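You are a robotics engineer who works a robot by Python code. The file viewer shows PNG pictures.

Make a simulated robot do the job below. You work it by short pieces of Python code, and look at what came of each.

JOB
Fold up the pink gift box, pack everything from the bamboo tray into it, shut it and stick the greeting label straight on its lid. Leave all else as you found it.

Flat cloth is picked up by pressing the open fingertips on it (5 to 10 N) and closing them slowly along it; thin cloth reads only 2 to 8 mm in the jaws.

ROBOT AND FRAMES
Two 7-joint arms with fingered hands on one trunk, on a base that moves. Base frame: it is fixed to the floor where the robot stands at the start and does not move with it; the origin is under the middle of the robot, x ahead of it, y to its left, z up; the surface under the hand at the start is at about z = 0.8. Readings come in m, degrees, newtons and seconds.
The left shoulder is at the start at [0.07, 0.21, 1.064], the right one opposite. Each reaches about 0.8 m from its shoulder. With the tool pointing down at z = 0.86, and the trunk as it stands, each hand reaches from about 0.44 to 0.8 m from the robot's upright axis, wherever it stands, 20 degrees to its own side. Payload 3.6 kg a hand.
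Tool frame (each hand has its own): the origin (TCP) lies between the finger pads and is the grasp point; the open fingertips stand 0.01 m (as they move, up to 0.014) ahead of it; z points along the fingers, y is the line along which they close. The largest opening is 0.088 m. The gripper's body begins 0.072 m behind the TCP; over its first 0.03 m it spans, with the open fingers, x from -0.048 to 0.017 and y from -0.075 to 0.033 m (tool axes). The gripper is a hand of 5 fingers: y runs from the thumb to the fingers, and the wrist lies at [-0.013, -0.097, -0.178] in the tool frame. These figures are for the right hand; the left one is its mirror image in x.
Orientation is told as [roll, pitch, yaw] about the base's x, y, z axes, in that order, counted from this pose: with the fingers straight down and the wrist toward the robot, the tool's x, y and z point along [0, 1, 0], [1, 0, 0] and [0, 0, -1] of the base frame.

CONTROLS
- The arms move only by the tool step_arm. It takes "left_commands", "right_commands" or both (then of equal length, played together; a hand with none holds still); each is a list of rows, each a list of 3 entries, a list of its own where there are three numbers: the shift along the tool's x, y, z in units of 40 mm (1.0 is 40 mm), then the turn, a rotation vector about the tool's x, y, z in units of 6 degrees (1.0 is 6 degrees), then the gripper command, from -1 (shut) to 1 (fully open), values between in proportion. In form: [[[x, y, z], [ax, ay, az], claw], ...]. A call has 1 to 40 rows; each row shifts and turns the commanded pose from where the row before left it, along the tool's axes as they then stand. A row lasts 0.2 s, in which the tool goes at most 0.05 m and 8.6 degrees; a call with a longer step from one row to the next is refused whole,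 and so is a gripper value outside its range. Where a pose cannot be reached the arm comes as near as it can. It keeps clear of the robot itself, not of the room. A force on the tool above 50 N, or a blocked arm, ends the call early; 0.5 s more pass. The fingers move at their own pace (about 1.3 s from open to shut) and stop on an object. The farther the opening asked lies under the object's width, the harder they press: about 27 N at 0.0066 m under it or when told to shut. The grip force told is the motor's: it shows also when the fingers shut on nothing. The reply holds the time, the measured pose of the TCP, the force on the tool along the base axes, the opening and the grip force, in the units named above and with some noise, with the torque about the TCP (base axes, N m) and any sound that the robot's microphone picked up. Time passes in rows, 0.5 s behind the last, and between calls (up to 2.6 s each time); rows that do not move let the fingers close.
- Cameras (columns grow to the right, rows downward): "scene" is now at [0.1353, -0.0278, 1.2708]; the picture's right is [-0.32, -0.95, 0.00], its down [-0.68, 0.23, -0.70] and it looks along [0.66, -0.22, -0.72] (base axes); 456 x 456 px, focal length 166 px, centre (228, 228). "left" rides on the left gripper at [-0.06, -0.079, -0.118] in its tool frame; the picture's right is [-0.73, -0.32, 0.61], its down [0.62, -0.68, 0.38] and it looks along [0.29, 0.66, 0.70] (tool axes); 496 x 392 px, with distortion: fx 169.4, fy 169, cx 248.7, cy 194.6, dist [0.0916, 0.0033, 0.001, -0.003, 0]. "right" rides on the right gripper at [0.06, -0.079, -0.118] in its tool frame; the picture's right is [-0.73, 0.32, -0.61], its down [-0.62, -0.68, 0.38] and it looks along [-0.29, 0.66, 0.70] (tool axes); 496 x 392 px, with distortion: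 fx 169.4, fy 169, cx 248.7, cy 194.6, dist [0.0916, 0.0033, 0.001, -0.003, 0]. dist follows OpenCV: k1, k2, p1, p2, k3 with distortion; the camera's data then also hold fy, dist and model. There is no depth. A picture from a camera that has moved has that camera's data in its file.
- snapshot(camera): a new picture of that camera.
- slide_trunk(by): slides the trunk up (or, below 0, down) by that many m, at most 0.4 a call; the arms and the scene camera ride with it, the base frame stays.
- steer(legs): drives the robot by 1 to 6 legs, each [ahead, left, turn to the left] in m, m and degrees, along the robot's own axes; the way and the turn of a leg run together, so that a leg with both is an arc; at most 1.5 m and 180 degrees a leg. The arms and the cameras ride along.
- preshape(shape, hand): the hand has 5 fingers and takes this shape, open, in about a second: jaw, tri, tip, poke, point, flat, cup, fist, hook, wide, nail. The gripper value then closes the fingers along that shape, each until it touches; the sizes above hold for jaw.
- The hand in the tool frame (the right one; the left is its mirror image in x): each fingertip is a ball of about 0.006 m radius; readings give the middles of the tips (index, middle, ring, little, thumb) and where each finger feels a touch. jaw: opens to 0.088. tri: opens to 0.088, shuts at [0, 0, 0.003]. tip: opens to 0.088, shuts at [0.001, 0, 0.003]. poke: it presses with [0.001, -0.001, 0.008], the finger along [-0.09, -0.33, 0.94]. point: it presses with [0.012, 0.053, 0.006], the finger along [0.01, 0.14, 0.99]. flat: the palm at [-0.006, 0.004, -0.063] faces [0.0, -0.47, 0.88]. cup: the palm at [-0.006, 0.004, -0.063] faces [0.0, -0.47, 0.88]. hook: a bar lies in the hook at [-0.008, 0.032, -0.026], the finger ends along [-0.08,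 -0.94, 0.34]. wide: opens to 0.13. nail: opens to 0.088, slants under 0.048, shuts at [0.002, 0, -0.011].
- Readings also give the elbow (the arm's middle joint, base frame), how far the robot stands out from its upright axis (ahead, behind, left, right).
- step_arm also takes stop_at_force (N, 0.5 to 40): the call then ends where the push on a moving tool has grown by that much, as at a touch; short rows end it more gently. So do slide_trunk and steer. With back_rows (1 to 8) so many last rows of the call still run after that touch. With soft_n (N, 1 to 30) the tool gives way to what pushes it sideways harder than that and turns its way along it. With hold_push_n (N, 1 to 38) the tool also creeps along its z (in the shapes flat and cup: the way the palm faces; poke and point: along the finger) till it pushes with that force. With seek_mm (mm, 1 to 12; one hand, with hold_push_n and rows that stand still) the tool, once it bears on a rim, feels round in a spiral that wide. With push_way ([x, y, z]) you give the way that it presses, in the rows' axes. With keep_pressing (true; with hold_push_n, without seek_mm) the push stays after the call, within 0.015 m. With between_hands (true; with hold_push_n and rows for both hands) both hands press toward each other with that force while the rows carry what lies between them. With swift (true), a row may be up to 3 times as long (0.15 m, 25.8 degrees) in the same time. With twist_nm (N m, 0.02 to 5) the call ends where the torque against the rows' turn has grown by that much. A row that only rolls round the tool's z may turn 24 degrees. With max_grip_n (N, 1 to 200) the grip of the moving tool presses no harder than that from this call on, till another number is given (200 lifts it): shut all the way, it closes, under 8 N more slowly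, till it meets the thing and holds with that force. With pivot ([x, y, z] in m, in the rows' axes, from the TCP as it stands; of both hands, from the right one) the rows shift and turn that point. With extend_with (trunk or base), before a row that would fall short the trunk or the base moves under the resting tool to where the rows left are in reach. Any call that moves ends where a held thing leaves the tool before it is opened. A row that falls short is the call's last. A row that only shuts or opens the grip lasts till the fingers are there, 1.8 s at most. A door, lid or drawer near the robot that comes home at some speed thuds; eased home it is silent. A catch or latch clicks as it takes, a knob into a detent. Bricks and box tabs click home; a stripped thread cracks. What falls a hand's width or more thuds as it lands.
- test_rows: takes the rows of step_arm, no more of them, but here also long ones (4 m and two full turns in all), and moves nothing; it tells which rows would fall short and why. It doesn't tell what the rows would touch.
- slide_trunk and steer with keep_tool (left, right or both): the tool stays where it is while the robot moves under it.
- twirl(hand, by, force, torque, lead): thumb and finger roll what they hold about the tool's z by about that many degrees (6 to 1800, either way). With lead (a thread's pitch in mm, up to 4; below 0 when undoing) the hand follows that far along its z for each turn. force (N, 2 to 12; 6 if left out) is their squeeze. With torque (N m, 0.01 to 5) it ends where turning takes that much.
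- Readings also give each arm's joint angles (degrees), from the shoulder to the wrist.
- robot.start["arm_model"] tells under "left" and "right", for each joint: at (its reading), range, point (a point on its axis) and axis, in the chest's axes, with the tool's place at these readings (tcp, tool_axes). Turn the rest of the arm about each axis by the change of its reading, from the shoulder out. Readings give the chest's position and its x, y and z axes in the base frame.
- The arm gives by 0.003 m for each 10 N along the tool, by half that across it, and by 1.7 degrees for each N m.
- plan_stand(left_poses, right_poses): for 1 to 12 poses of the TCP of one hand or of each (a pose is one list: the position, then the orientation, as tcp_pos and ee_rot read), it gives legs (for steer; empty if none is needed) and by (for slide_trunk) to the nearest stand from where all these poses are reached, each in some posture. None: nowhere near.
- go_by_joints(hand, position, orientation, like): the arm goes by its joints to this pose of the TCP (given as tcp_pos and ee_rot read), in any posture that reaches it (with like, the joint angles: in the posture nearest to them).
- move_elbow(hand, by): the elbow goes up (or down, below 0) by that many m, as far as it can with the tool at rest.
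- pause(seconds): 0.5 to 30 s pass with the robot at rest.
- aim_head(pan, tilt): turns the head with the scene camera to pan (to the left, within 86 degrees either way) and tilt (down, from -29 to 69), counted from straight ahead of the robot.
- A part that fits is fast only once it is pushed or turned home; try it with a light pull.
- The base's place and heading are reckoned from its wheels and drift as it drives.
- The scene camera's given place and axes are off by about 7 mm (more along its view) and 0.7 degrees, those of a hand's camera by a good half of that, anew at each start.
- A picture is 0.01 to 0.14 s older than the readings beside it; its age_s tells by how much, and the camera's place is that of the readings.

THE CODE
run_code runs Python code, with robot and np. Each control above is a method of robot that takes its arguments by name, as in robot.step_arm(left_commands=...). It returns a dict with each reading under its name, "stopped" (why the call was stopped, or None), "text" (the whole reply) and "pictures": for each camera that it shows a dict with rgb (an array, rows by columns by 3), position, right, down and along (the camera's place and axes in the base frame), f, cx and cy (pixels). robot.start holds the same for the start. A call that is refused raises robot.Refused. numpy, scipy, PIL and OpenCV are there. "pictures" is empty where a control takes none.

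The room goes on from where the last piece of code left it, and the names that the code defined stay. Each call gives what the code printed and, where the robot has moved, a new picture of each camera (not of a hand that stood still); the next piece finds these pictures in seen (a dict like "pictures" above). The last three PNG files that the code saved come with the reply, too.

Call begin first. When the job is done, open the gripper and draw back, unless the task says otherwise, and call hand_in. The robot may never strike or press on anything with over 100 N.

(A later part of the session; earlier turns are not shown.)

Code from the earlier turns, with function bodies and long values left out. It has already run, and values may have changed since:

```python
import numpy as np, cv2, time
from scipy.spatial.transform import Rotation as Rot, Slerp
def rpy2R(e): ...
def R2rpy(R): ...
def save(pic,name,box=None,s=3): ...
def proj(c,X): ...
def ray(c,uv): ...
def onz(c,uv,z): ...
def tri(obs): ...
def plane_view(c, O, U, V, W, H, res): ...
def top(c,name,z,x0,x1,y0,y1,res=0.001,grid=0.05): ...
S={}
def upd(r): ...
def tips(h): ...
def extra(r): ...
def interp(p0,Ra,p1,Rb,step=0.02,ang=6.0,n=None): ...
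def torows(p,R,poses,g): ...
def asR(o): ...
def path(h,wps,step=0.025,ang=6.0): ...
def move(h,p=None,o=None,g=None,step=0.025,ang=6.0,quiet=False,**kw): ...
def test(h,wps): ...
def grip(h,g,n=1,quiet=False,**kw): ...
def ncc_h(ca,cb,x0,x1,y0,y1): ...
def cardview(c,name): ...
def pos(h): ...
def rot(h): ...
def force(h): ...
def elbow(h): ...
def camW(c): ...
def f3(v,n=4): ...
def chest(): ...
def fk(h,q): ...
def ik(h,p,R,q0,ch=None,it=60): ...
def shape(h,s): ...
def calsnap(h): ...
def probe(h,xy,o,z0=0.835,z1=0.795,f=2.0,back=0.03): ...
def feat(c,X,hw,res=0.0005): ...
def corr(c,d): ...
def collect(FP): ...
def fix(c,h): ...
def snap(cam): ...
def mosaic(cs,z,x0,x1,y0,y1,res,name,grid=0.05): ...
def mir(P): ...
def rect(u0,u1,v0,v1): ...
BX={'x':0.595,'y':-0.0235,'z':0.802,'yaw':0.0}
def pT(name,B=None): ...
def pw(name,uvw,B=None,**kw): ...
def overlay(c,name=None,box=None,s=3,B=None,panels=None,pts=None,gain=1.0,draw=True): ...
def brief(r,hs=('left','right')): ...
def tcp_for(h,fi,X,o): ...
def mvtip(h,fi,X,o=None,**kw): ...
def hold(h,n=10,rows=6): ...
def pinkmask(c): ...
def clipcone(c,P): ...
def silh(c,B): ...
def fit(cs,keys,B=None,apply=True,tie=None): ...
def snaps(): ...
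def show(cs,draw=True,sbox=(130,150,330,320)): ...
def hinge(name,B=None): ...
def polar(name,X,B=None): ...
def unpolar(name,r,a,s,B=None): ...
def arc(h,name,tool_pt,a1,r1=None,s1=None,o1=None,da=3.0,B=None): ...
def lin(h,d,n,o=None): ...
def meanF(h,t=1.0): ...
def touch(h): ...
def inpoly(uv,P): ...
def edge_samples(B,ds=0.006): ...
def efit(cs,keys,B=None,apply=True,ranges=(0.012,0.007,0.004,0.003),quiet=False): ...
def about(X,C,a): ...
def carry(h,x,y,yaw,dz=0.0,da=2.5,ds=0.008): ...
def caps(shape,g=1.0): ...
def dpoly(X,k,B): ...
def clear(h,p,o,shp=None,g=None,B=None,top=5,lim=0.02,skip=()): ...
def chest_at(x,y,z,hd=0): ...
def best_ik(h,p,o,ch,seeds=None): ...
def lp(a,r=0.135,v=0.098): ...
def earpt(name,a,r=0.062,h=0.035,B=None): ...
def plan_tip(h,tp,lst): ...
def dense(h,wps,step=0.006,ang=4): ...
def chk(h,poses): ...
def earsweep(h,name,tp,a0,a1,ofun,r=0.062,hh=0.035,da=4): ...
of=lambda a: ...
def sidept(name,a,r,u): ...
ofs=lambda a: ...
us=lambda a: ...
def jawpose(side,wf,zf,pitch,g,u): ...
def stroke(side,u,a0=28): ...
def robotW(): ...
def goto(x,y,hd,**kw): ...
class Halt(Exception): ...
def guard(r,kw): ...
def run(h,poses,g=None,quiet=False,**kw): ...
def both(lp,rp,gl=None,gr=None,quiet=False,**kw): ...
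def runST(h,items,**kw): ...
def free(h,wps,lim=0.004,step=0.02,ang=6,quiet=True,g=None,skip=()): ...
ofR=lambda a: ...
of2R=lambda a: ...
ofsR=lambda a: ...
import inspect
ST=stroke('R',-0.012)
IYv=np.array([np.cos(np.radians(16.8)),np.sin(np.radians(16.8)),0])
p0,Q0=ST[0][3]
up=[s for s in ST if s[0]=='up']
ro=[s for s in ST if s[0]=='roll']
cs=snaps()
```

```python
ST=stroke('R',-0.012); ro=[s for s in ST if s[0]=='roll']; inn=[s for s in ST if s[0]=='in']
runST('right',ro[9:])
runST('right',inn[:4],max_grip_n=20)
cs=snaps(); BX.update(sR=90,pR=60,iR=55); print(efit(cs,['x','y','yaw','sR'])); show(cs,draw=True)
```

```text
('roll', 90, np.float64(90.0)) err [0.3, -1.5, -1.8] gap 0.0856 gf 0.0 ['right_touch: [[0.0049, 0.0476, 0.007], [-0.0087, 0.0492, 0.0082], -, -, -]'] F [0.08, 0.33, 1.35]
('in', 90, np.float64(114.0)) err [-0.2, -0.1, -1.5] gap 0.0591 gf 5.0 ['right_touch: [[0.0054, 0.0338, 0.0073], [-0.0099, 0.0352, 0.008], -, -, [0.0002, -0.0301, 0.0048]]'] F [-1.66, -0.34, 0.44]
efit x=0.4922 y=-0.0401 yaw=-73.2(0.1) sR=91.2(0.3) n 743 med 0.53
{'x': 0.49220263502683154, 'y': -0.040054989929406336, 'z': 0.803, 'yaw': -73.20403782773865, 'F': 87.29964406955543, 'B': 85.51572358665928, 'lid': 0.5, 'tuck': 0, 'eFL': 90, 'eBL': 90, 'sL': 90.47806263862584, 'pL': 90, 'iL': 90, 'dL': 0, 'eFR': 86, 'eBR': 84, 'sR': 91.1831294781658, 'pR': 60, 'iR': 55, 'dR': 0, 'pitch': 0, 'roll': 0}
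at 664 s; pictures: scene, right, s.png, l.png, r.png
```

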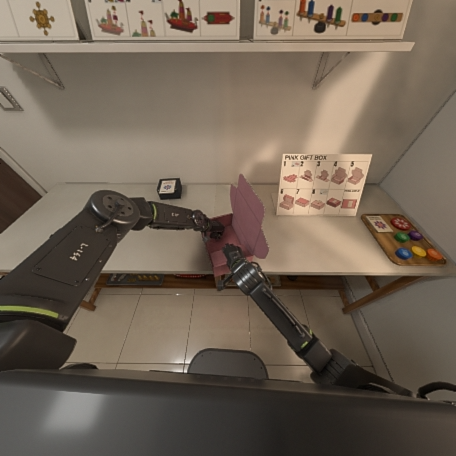

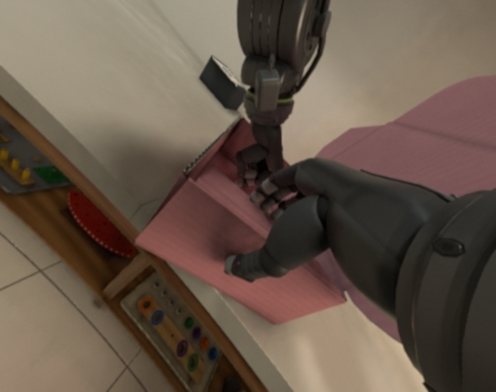

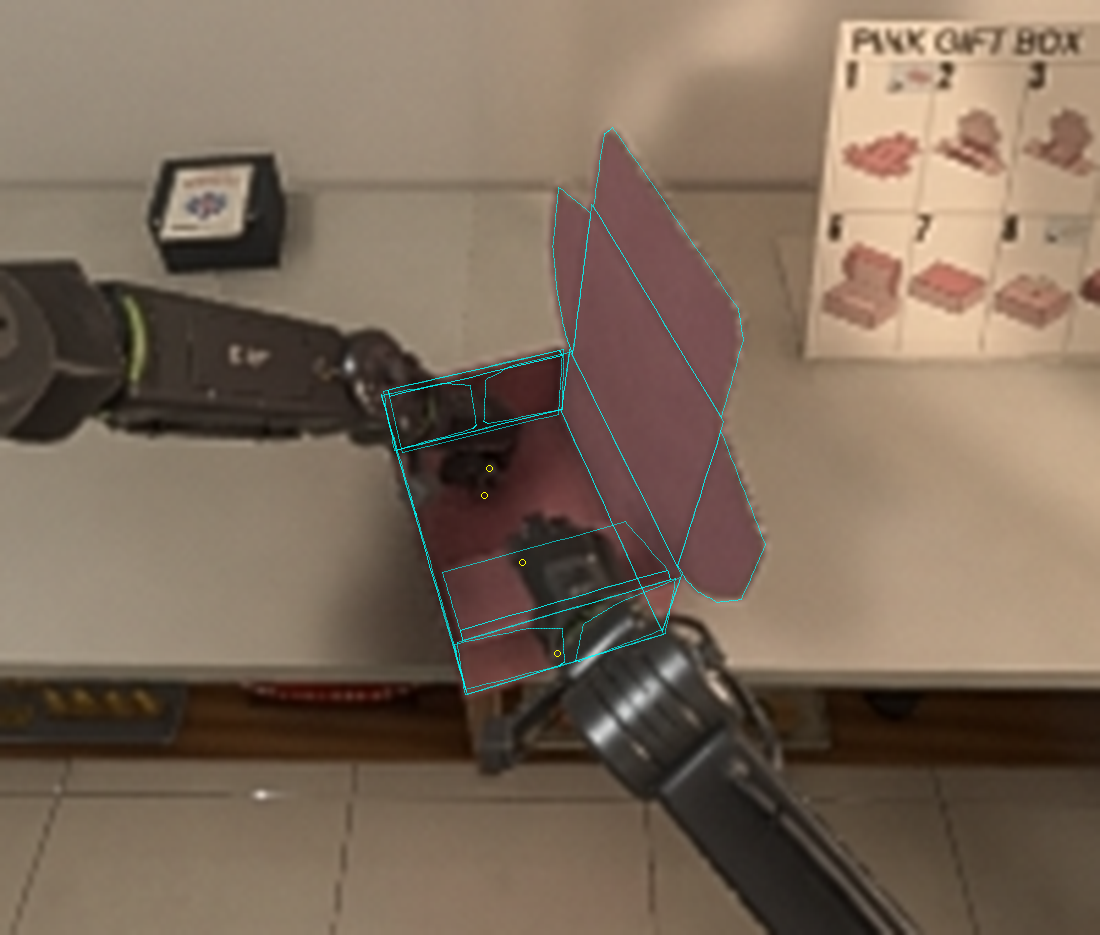

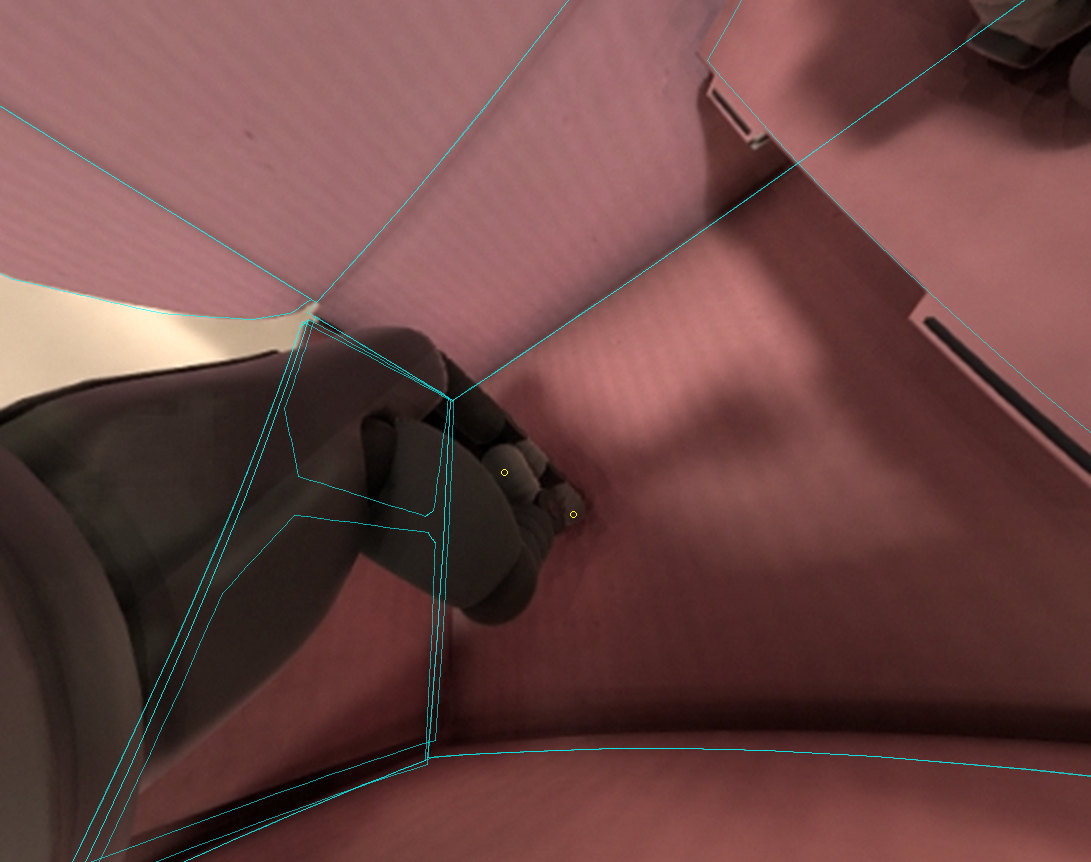

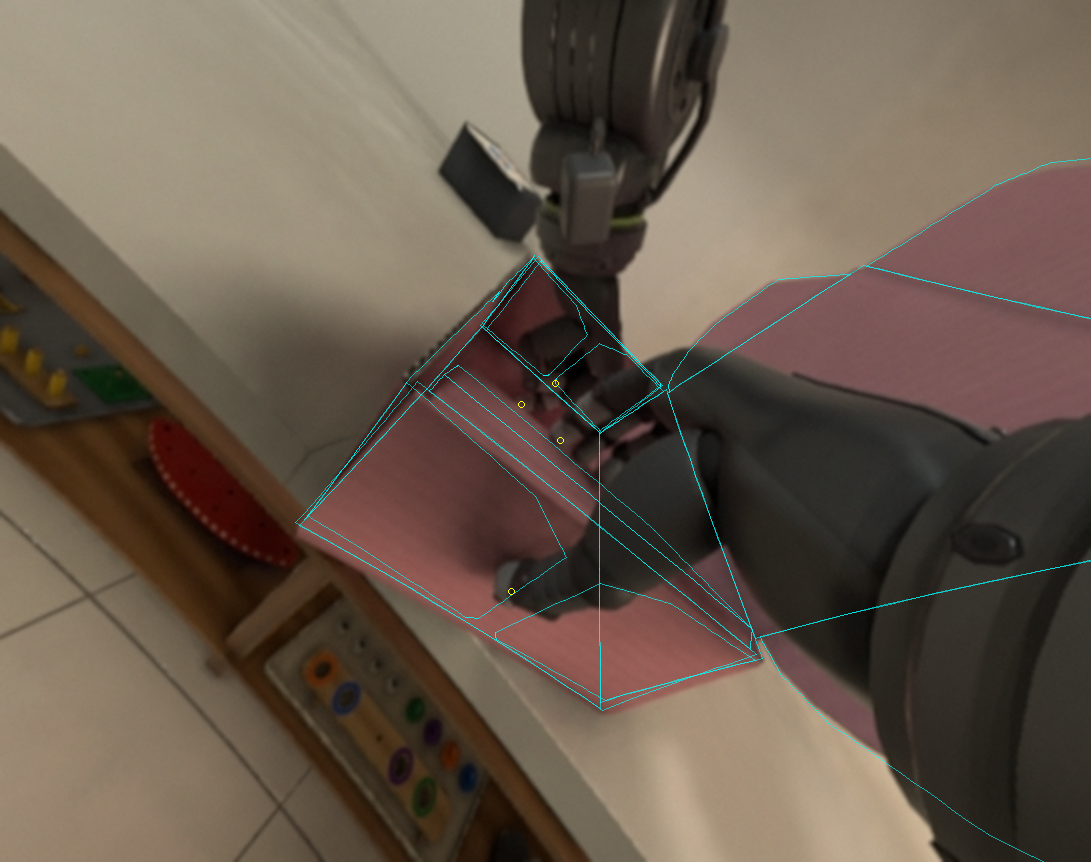

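```python
runST('right',inn[4:9],max_grip_n=20)
runST('right',inn[9:],max_grip_n=20)
r=upd(robot.pause(seconds=1.0)); print(extra(r))
cs=snaps(); BX.update(sR=90,pR=88,iR=88); print(efit(cs,['x','y','yaw'])); show(cs,draw=True)
```

```text
('in', 90, np.float64(144.0)) err [0.5, 0.6, -0.1] gap 0.0424 gf 5.0 ['right_touch: [[0.0038, 0.024, 0.0041], [-0.0095, 0.0237, 0.0064], -, -, [-0.0004, -0.0206, 0.0046]]'] F [-0.62, -0.83, 0.75]
('in', 90, np.float64(180.0)) err [1.1, 0.2, -0.5] gap 0.02 gf 19.5 ['right_touch: [[0.0052, 0.0126, 0.0046], [-0.0091, 0.0128, 0.0028], [-0.0228, 0.0118, 0.0001], [-0.0363, 0.0109, -0.0091], [0.0005, -0.0096, 0.002]]'] F [1.26, -0.77, -0.09]
['left_mean force: [-1.19, 1.92, 11.43]', 'left_still pressing with: 11', 'left_touch: [[-0.0063, -0.008, 0.0044], -, -, -, -]', 'right_mean force: [1.66, -0.98, 0.01]', 'right_touch: [[0.0048, 0.0109, 0.004], [-0.0107, 0.0116, 0.004], [-0.0237, 0.0108, 0.0003], [-0.036, 0.0092, -0.0102], [0.0, -0.0088, 0.0029]]']
efit x=0.4922 y=-0.0393 yaw=-73.3(0.1) n 736 med 0.57
{'x': 0.49218427381791974, 'y': -0.03934629037894117, 'z': 0.803, 'yaw': -73.30915532853284, 'F': 87.29964406955543, 'B': 85.51572358665928, 'lid': 0.5, 'tuck': 0, 'eFL': 90, 'eBL': 90, 'sL': 90.47806263862584, 'pL': 90, 'iL': 90, 'dL': 0, 'eFR': 86, 'eBR': 84, 'sR': 90, 'pR': 88, 'iR': 88, 'dR': 0, 'pitch': 0, 'roll': 0}
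at 670 s; pictures: scene, right, s.png, l.png, r.png
```

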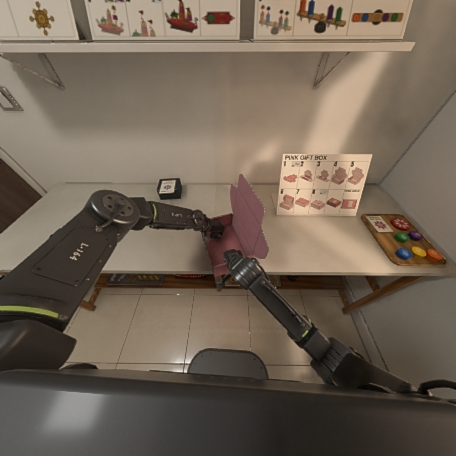

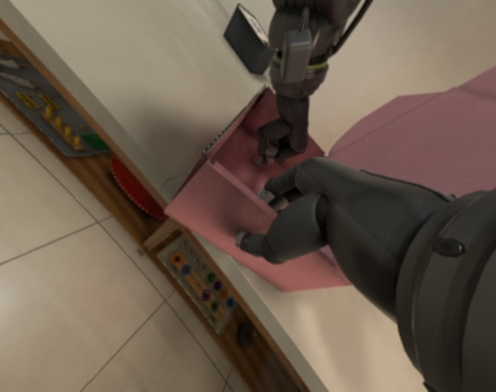

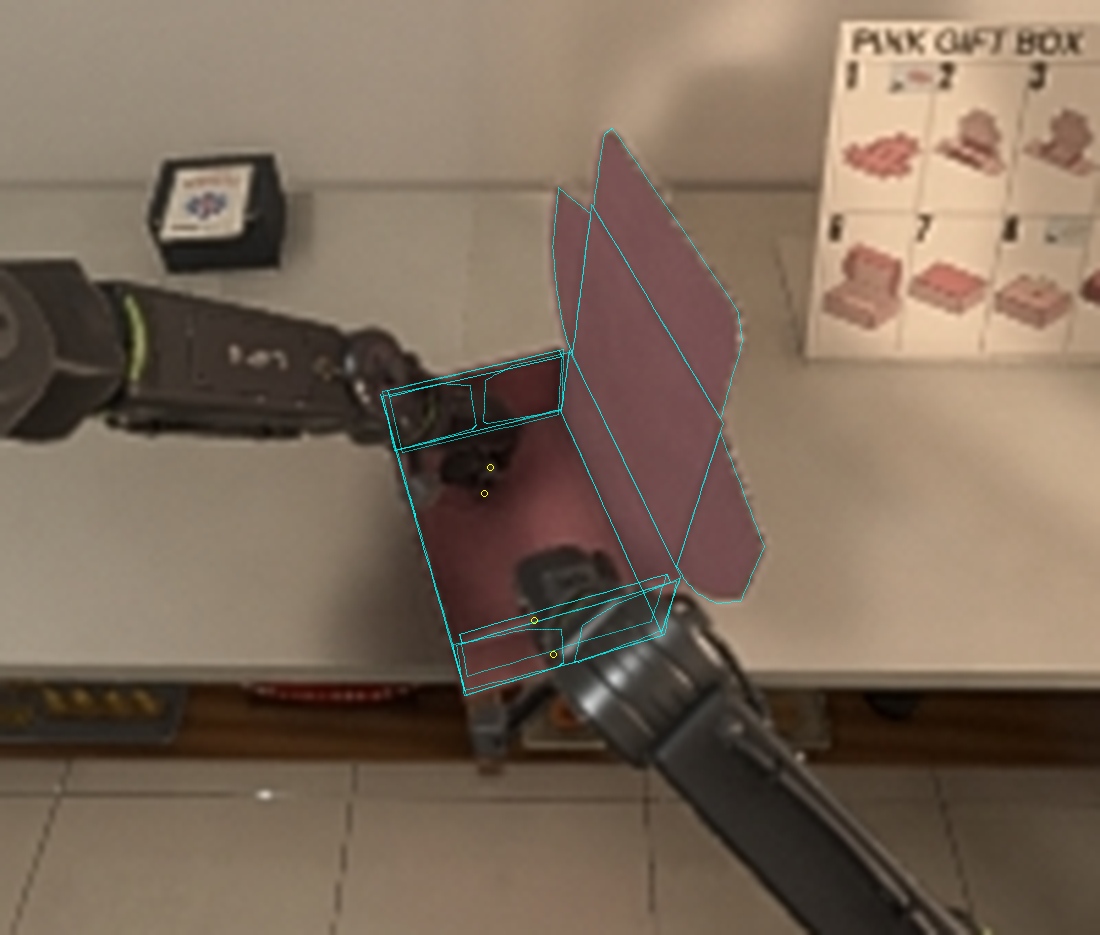

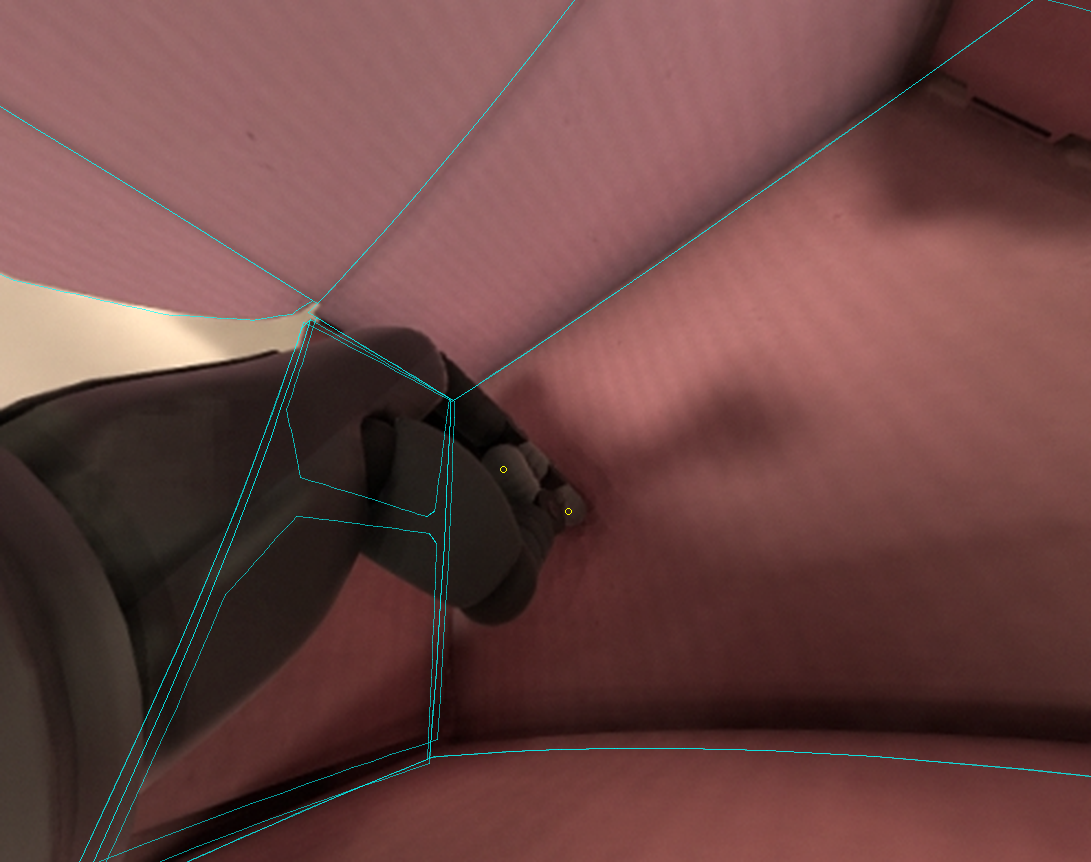

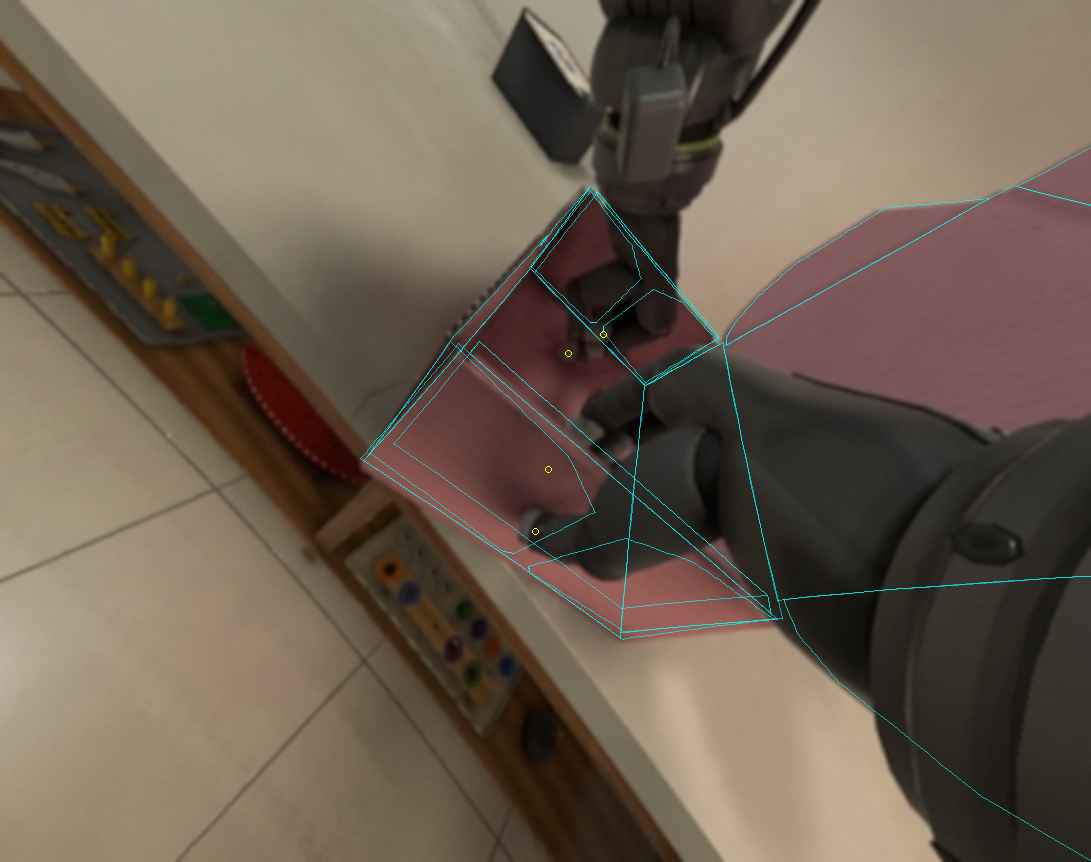

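```python
move('left',pos('left')+[0,0,0.03],None,step=0.006,quiet=True)
grip('right',-0.45,n=3,quiet=True) if 'quiet' in inspect.signature(grip).parameters else grip('right',-0.45,3)
R_,t_=pT('base'); inw=R_[:,1]; yaw=np.degrees(np.arctan2(inw[1],inw[0]))
pp=pos('right').copy(); print(f3(pp),yaw)
move('right',np.array([pp[0],pp[1],0.833]),[0,-4,yaw],step=0.004,ang=1)
r=grip('right',-1,6,max_grip_n=30); print(extra(r))
r=upd(robot.pause(seconds=1.5)); print(extra(r),S['right_finger_gap'])
```

```text
[0.3758, -0.0612, 0.8459] 16.690844671467172
R p [0.3752, -0.0617, 0.8326] r [-0.1, -4.1, 16.7] F [1.1, 0.9, 2.6] gap 0.0233 q [12, 12, -45, 108, -2, -71, 29] el [0.06, -0.3, 0.95]
   >> ['right_touch: [[0.0061, 0.0128, 0.0046], [-0.0091, 0.0135, 0.0037], -, -, [0.0002, -0.0107, 0.0021]]']
R p [0.3748, -0.0623, 0.8325] r [-0.2, -4.2, 17.0] F [-0.3, -0.2, 2.0] gap 0.0166 q [12, 12, -45, 108, -2, -71, 29] el [0.06, -0.3, 0.94]
   >> ['left_mean force: [-0.06, -0.12, 0.01]', 'right_mean force: [-0.11, 0.06, 2.17]', 'right_touch: [[0.0065, 0.0107, 0.0034], [-0.0086, 0.0112, 0.003], [-0.0232, 0.0101, 0.0003], [-0.0352, 0.0079, -0.0096], [0.0007, -0.0089, 0.0014]]']
['left_mean force: [-0.06, -0.12, 0.01]', 'right_mean force: [-0.11, 0.06, 2.17]', 'right_touch: [[0.0065, 0.0107, 0.0034], [-0.0086, 0.0112, 0.003], [-0.0232, 0.0101, 0.0003], [-0.0352, 0.0079, -0.0096], [0.0007, -0.0089, 0.0014]]', "right joints allow a turn about the tool's z of: [30.0, -180.0]"]
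['left_mean force: [0.11, 0.3, 0.04]', 'right_mean force: [-0.59, -0.09, 1.19]', 'right_touch: [[0.0066, 0.0105, 0.0027], [-0.0096, 0.0098, 0.0032], [-0.0233, 0.0088, 0.0], [-0.0354, 0.0075, -0.01], [0.0005, -0.0079, 0.0024]]'] 0.0158
at 679 s; pictures: scene, right, left
```

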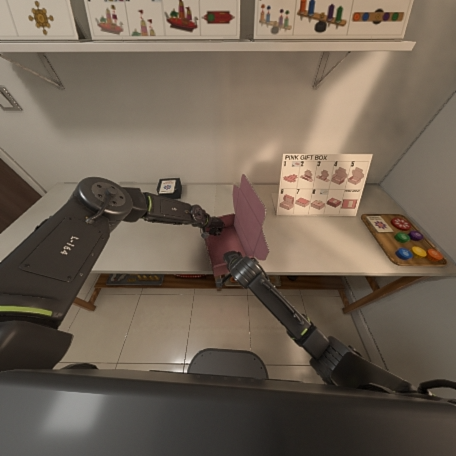

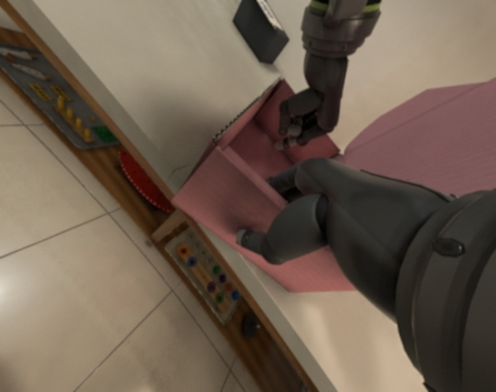

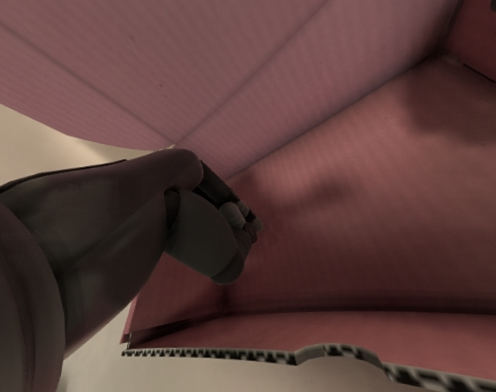

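```python
r=move('right',pos('right')+[0,0,0.0015],None,step=0.002,quiet=True); print([l for l in extra(r) if 'heard' in l])
for i in range(4):
    r=upd(robot.pause(seconds=2)); print([l for l in extra(r) if 'heard' in l or 'right_mean' in l],S['right_finger_gap'],S['right_grip_force'])
cs=snaps(); print(efit(cs,['x','y','yaw'])); show(cs,draw=True)
```

```text
[]
['right_mean force: [-0.08, 0.02, -0.05]', 'heard: click, click'] 0.0092 27.1
['right_mean force: [0.11, 0.05, 0.03]'] 0.0092 26.6
['right_mean force: [0.05, 0.32, 0.2]'] 0.009 27.2
['right_mean force: [0.04, -0.13, 0.09]'] 0.0085 26.6
efit x=0.4950 y=-0.0482 yaw=-77.6(0.1) n 509 med 0.66
{'x': 0.4950144345296839, 'y': -0.04821651857419335, 'z': 0.803, 'yaw': -77.63856534188471, 'F': 87.29964406955543, 'B': 85.51572358665928, 'lid': 0.5, 'tuck': 0, 'eFL': 90, 'eBL': 90, 'sL': 90.47806263862584, 'pL': 90, 'iL': 90, 'dL': 0, 'eFR': 86, 'eBR': 84, 'sR': 90, 'pR': 88, 'iR': 88, 'dR': 0, 'pitch': 0, 'roll': 0}
at 689 s; pictures: scene, right, s.png, l.png, r.png
```

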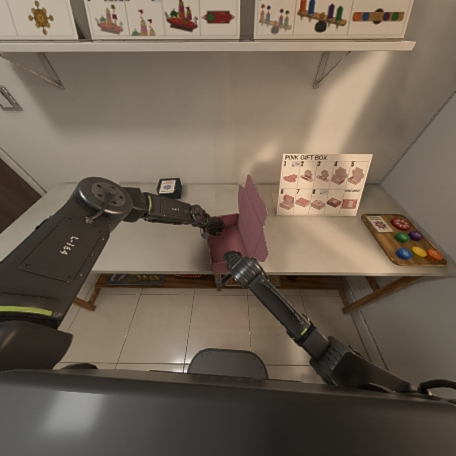

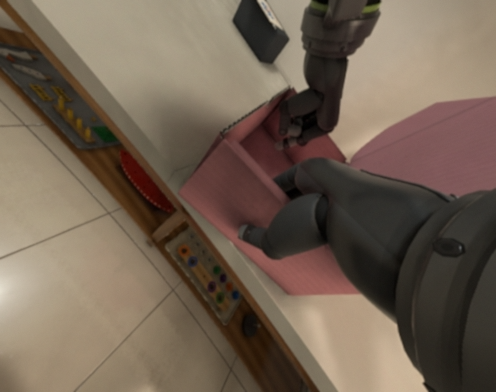

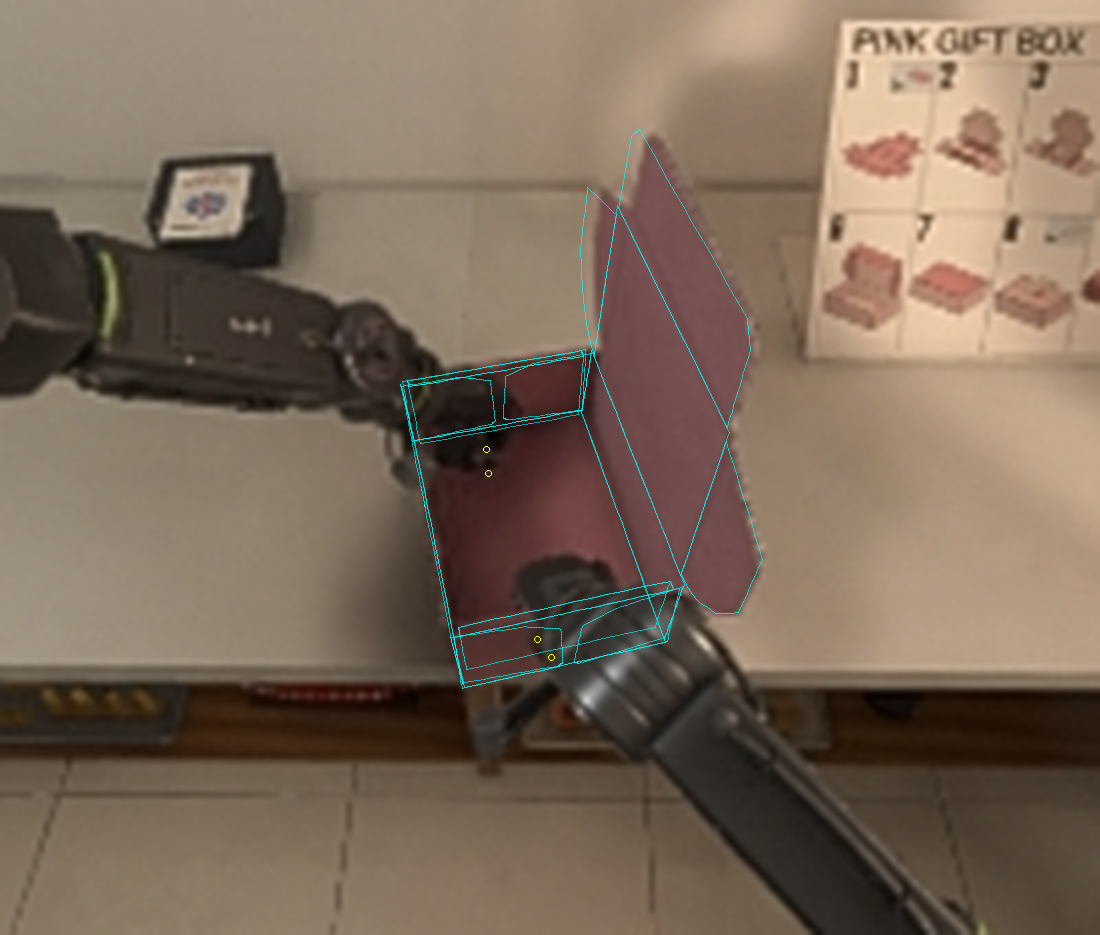

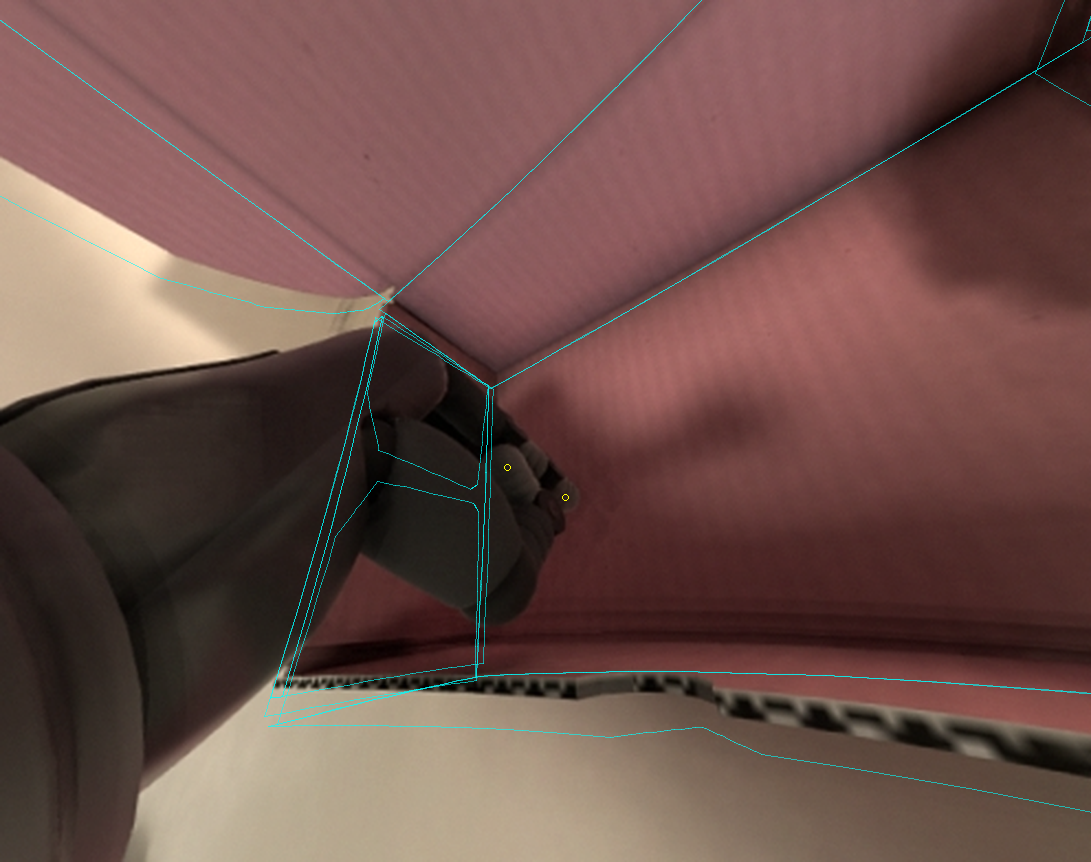

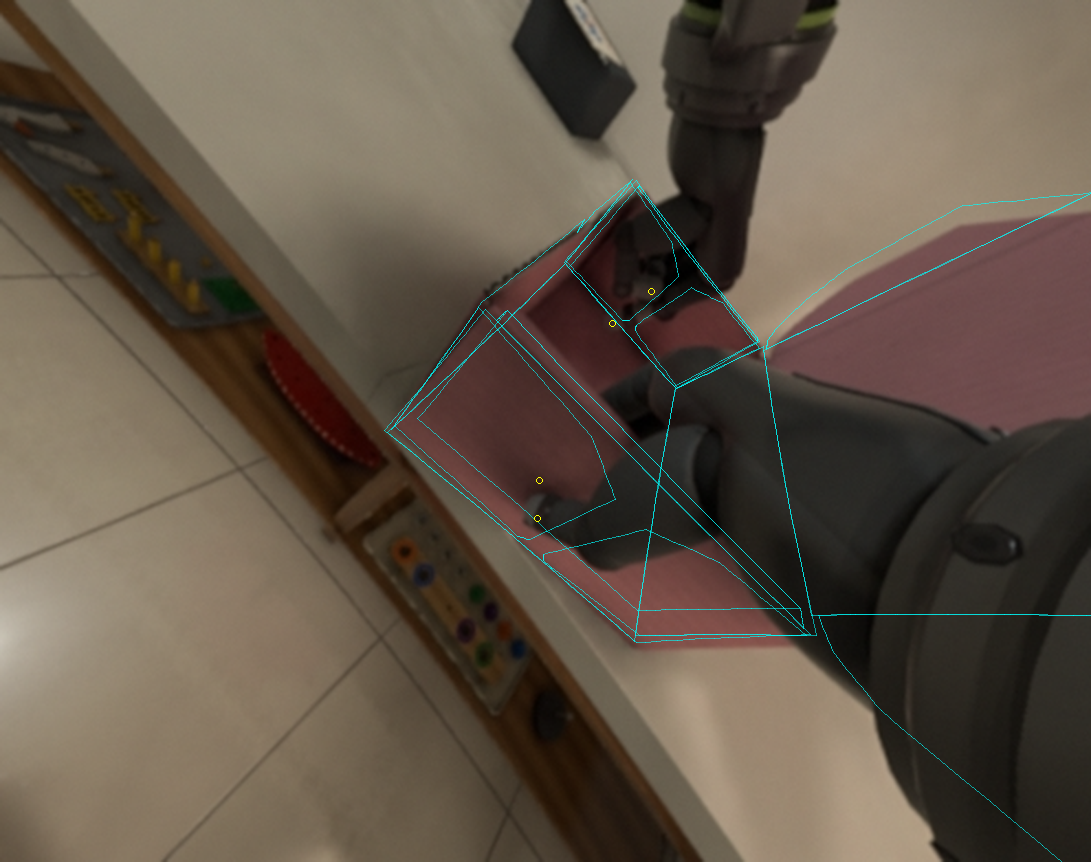

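```python
BX.update(pR=90,iR=90,eFR=90,eBR=90,yaw=-80,y=-0.054)
efit(cs,['x','y','yaw']); efit(cs,['x','y','yaw','B','F'])
print(clear('left',pos('left'),rot('left'))[:4])
free('left',[(pos('left')+[0,0,0.12],rot('left')),(np.array([0.50,0.16,1.0]),[0,0,-40])])
cs=snaps(); efit(cs,['x','y','yaw','B','F']); show(cs,draw=True)
```

```text
efit x=0.4981 y=-0.0525 yaw=-80.3(0.1) n 678 med 0.46
efit x=0.4978 y=-0.0518 yaw=-80.3(0.1) B=85.3(0.1) F=88.2(0.2) n 672 med 0.43
[(7, 'th0', 'F'), (14, 'f3_0', 'iL'), (15, 'f3_0', 'pL')]
efit x=0.4962 y=-0.0493 yaw=-79.4(0.1) B=85.2(0.1) F=88.5(0.2) n 927 med 0.36
at 696 s; pictures: scene, left, s.png, l.png, r.png
```

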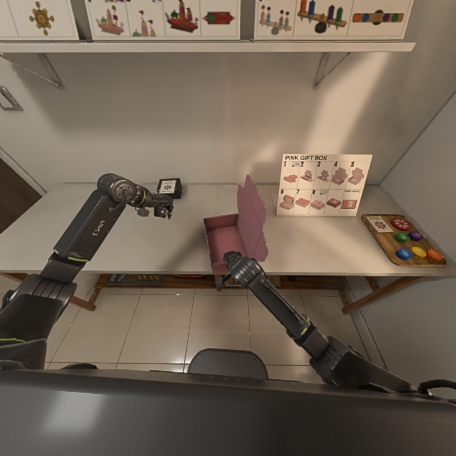

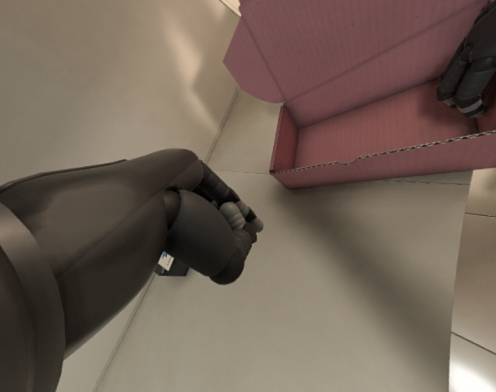

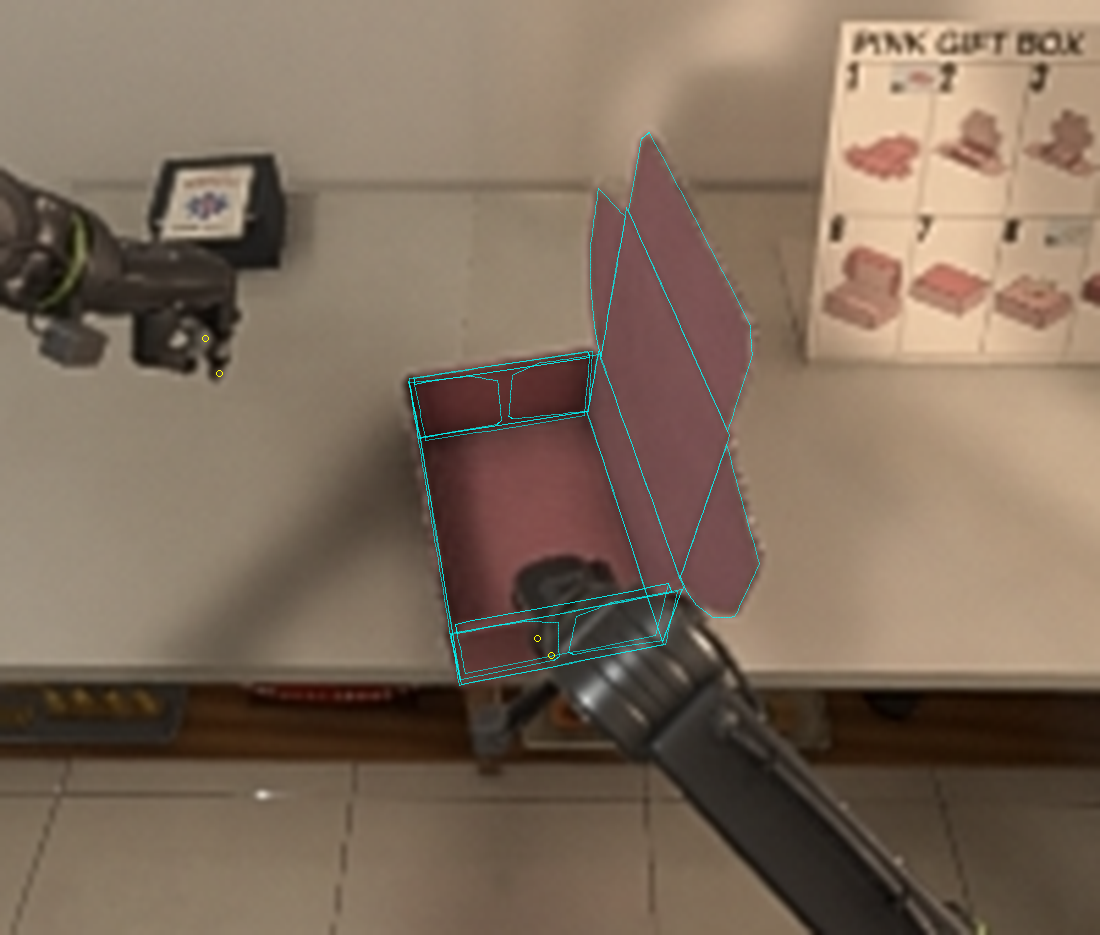

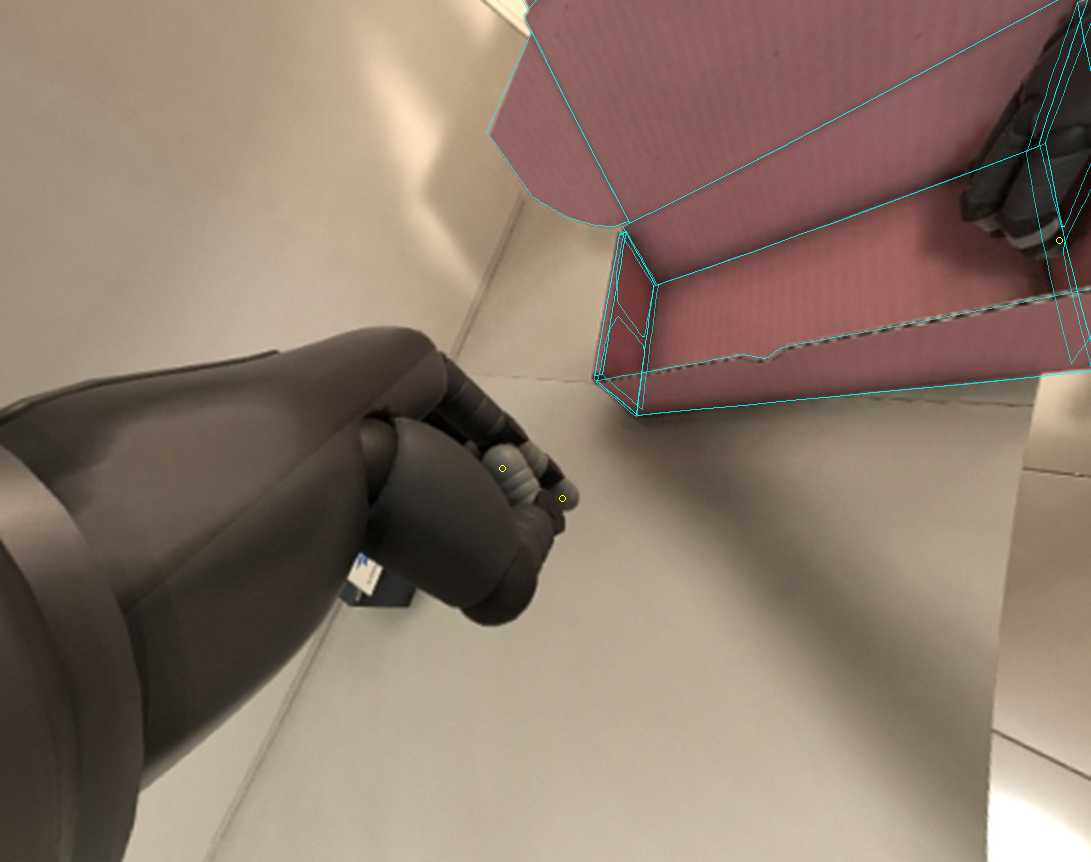

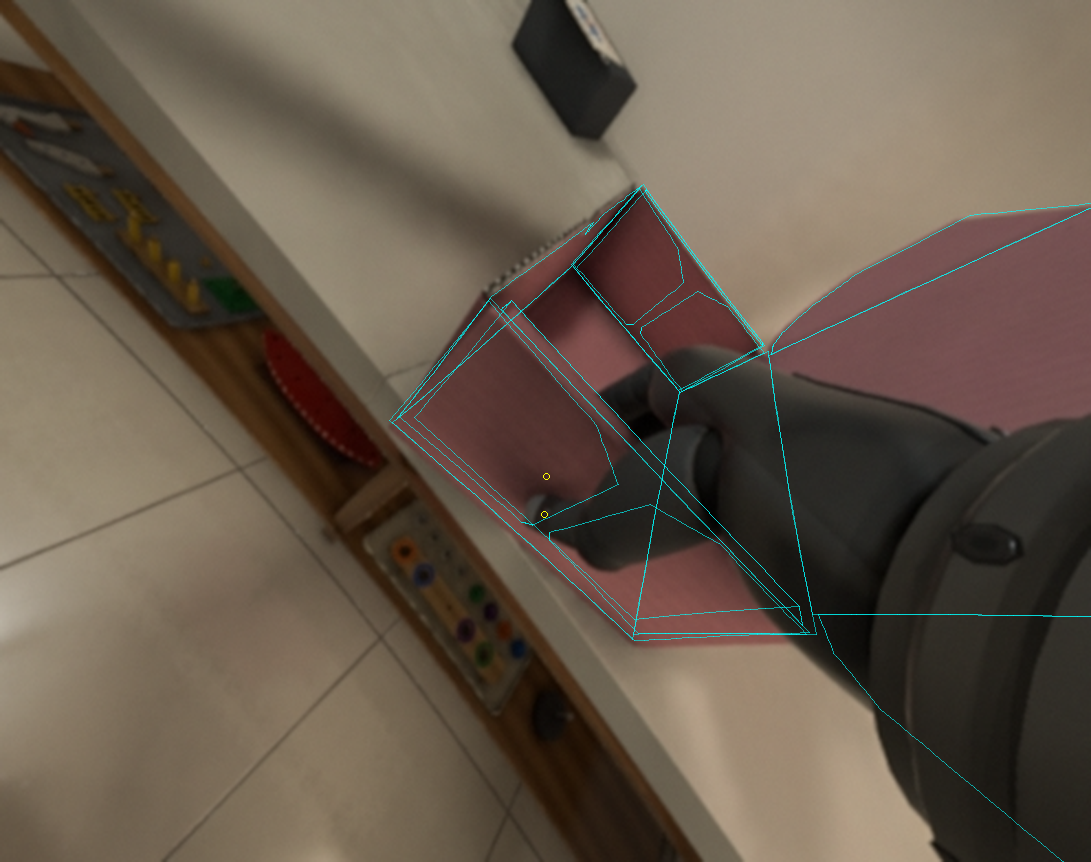

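```python
free('left',[(np.array([0.40,0.30,1.0]),[0,0,-30])])
ps=carry('right',0.525,-0.06,0.0,dz=0.0)
print(len(ps)); chk('right',ps)
print(f3(ps[-1][0]))
```

```text
32
every row is in reach
[0.5142, -0.1809, 0.8352]
at 698 s; pictures: scene, left
```

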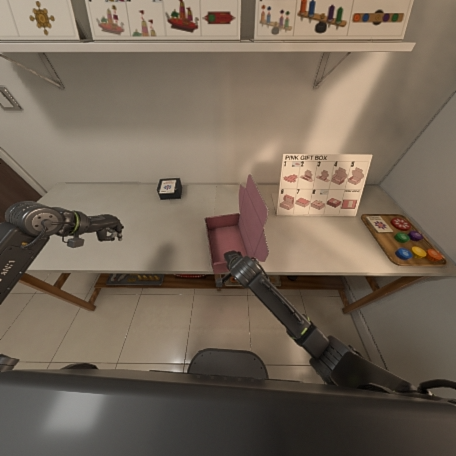

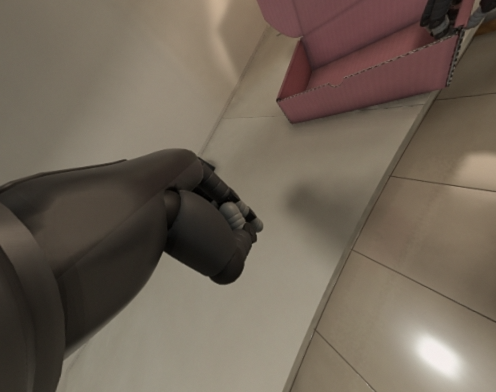

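```python
r=run('right',ps,None,max_grip_n=22)
BX.update(x=0.525,y=-0.06,yaw=-4)
cs=snaps(); fit(cs,['x','y','yaw']); efit(cs,['x','y','yaw','B','F']); show(cs,draw=True)
```

```text
R p [0.5165, -0.181, 0.8359] r [0.0, -3.8, 95.7] F [1.0, 0.7, 1.3] gap 0.005 q [62, 7, -55, 20, 94, -78, -102] el [0.26, -0.29, 1.11]
   >> ['right_touch: [[0.0081, 0.0063, 0.0035], [-0.0083, 0.0034, 0.0032], [-0.0221, 0.0021, -0.0016], -, [-0.0001, -0.0036, 0.0023]]']
fit {'x': 0.54, 'y': -0.063, 'yaw': -4.8} 21293 -> 14122
efit x=0.5408 y=-0.0600 yaw=-4.8(0.1) B=85.4(0.1) F=87.8(0.2) n 910 med 0.52
at 705 s; pictures: scene, right, s.png, l.png, r.png
```

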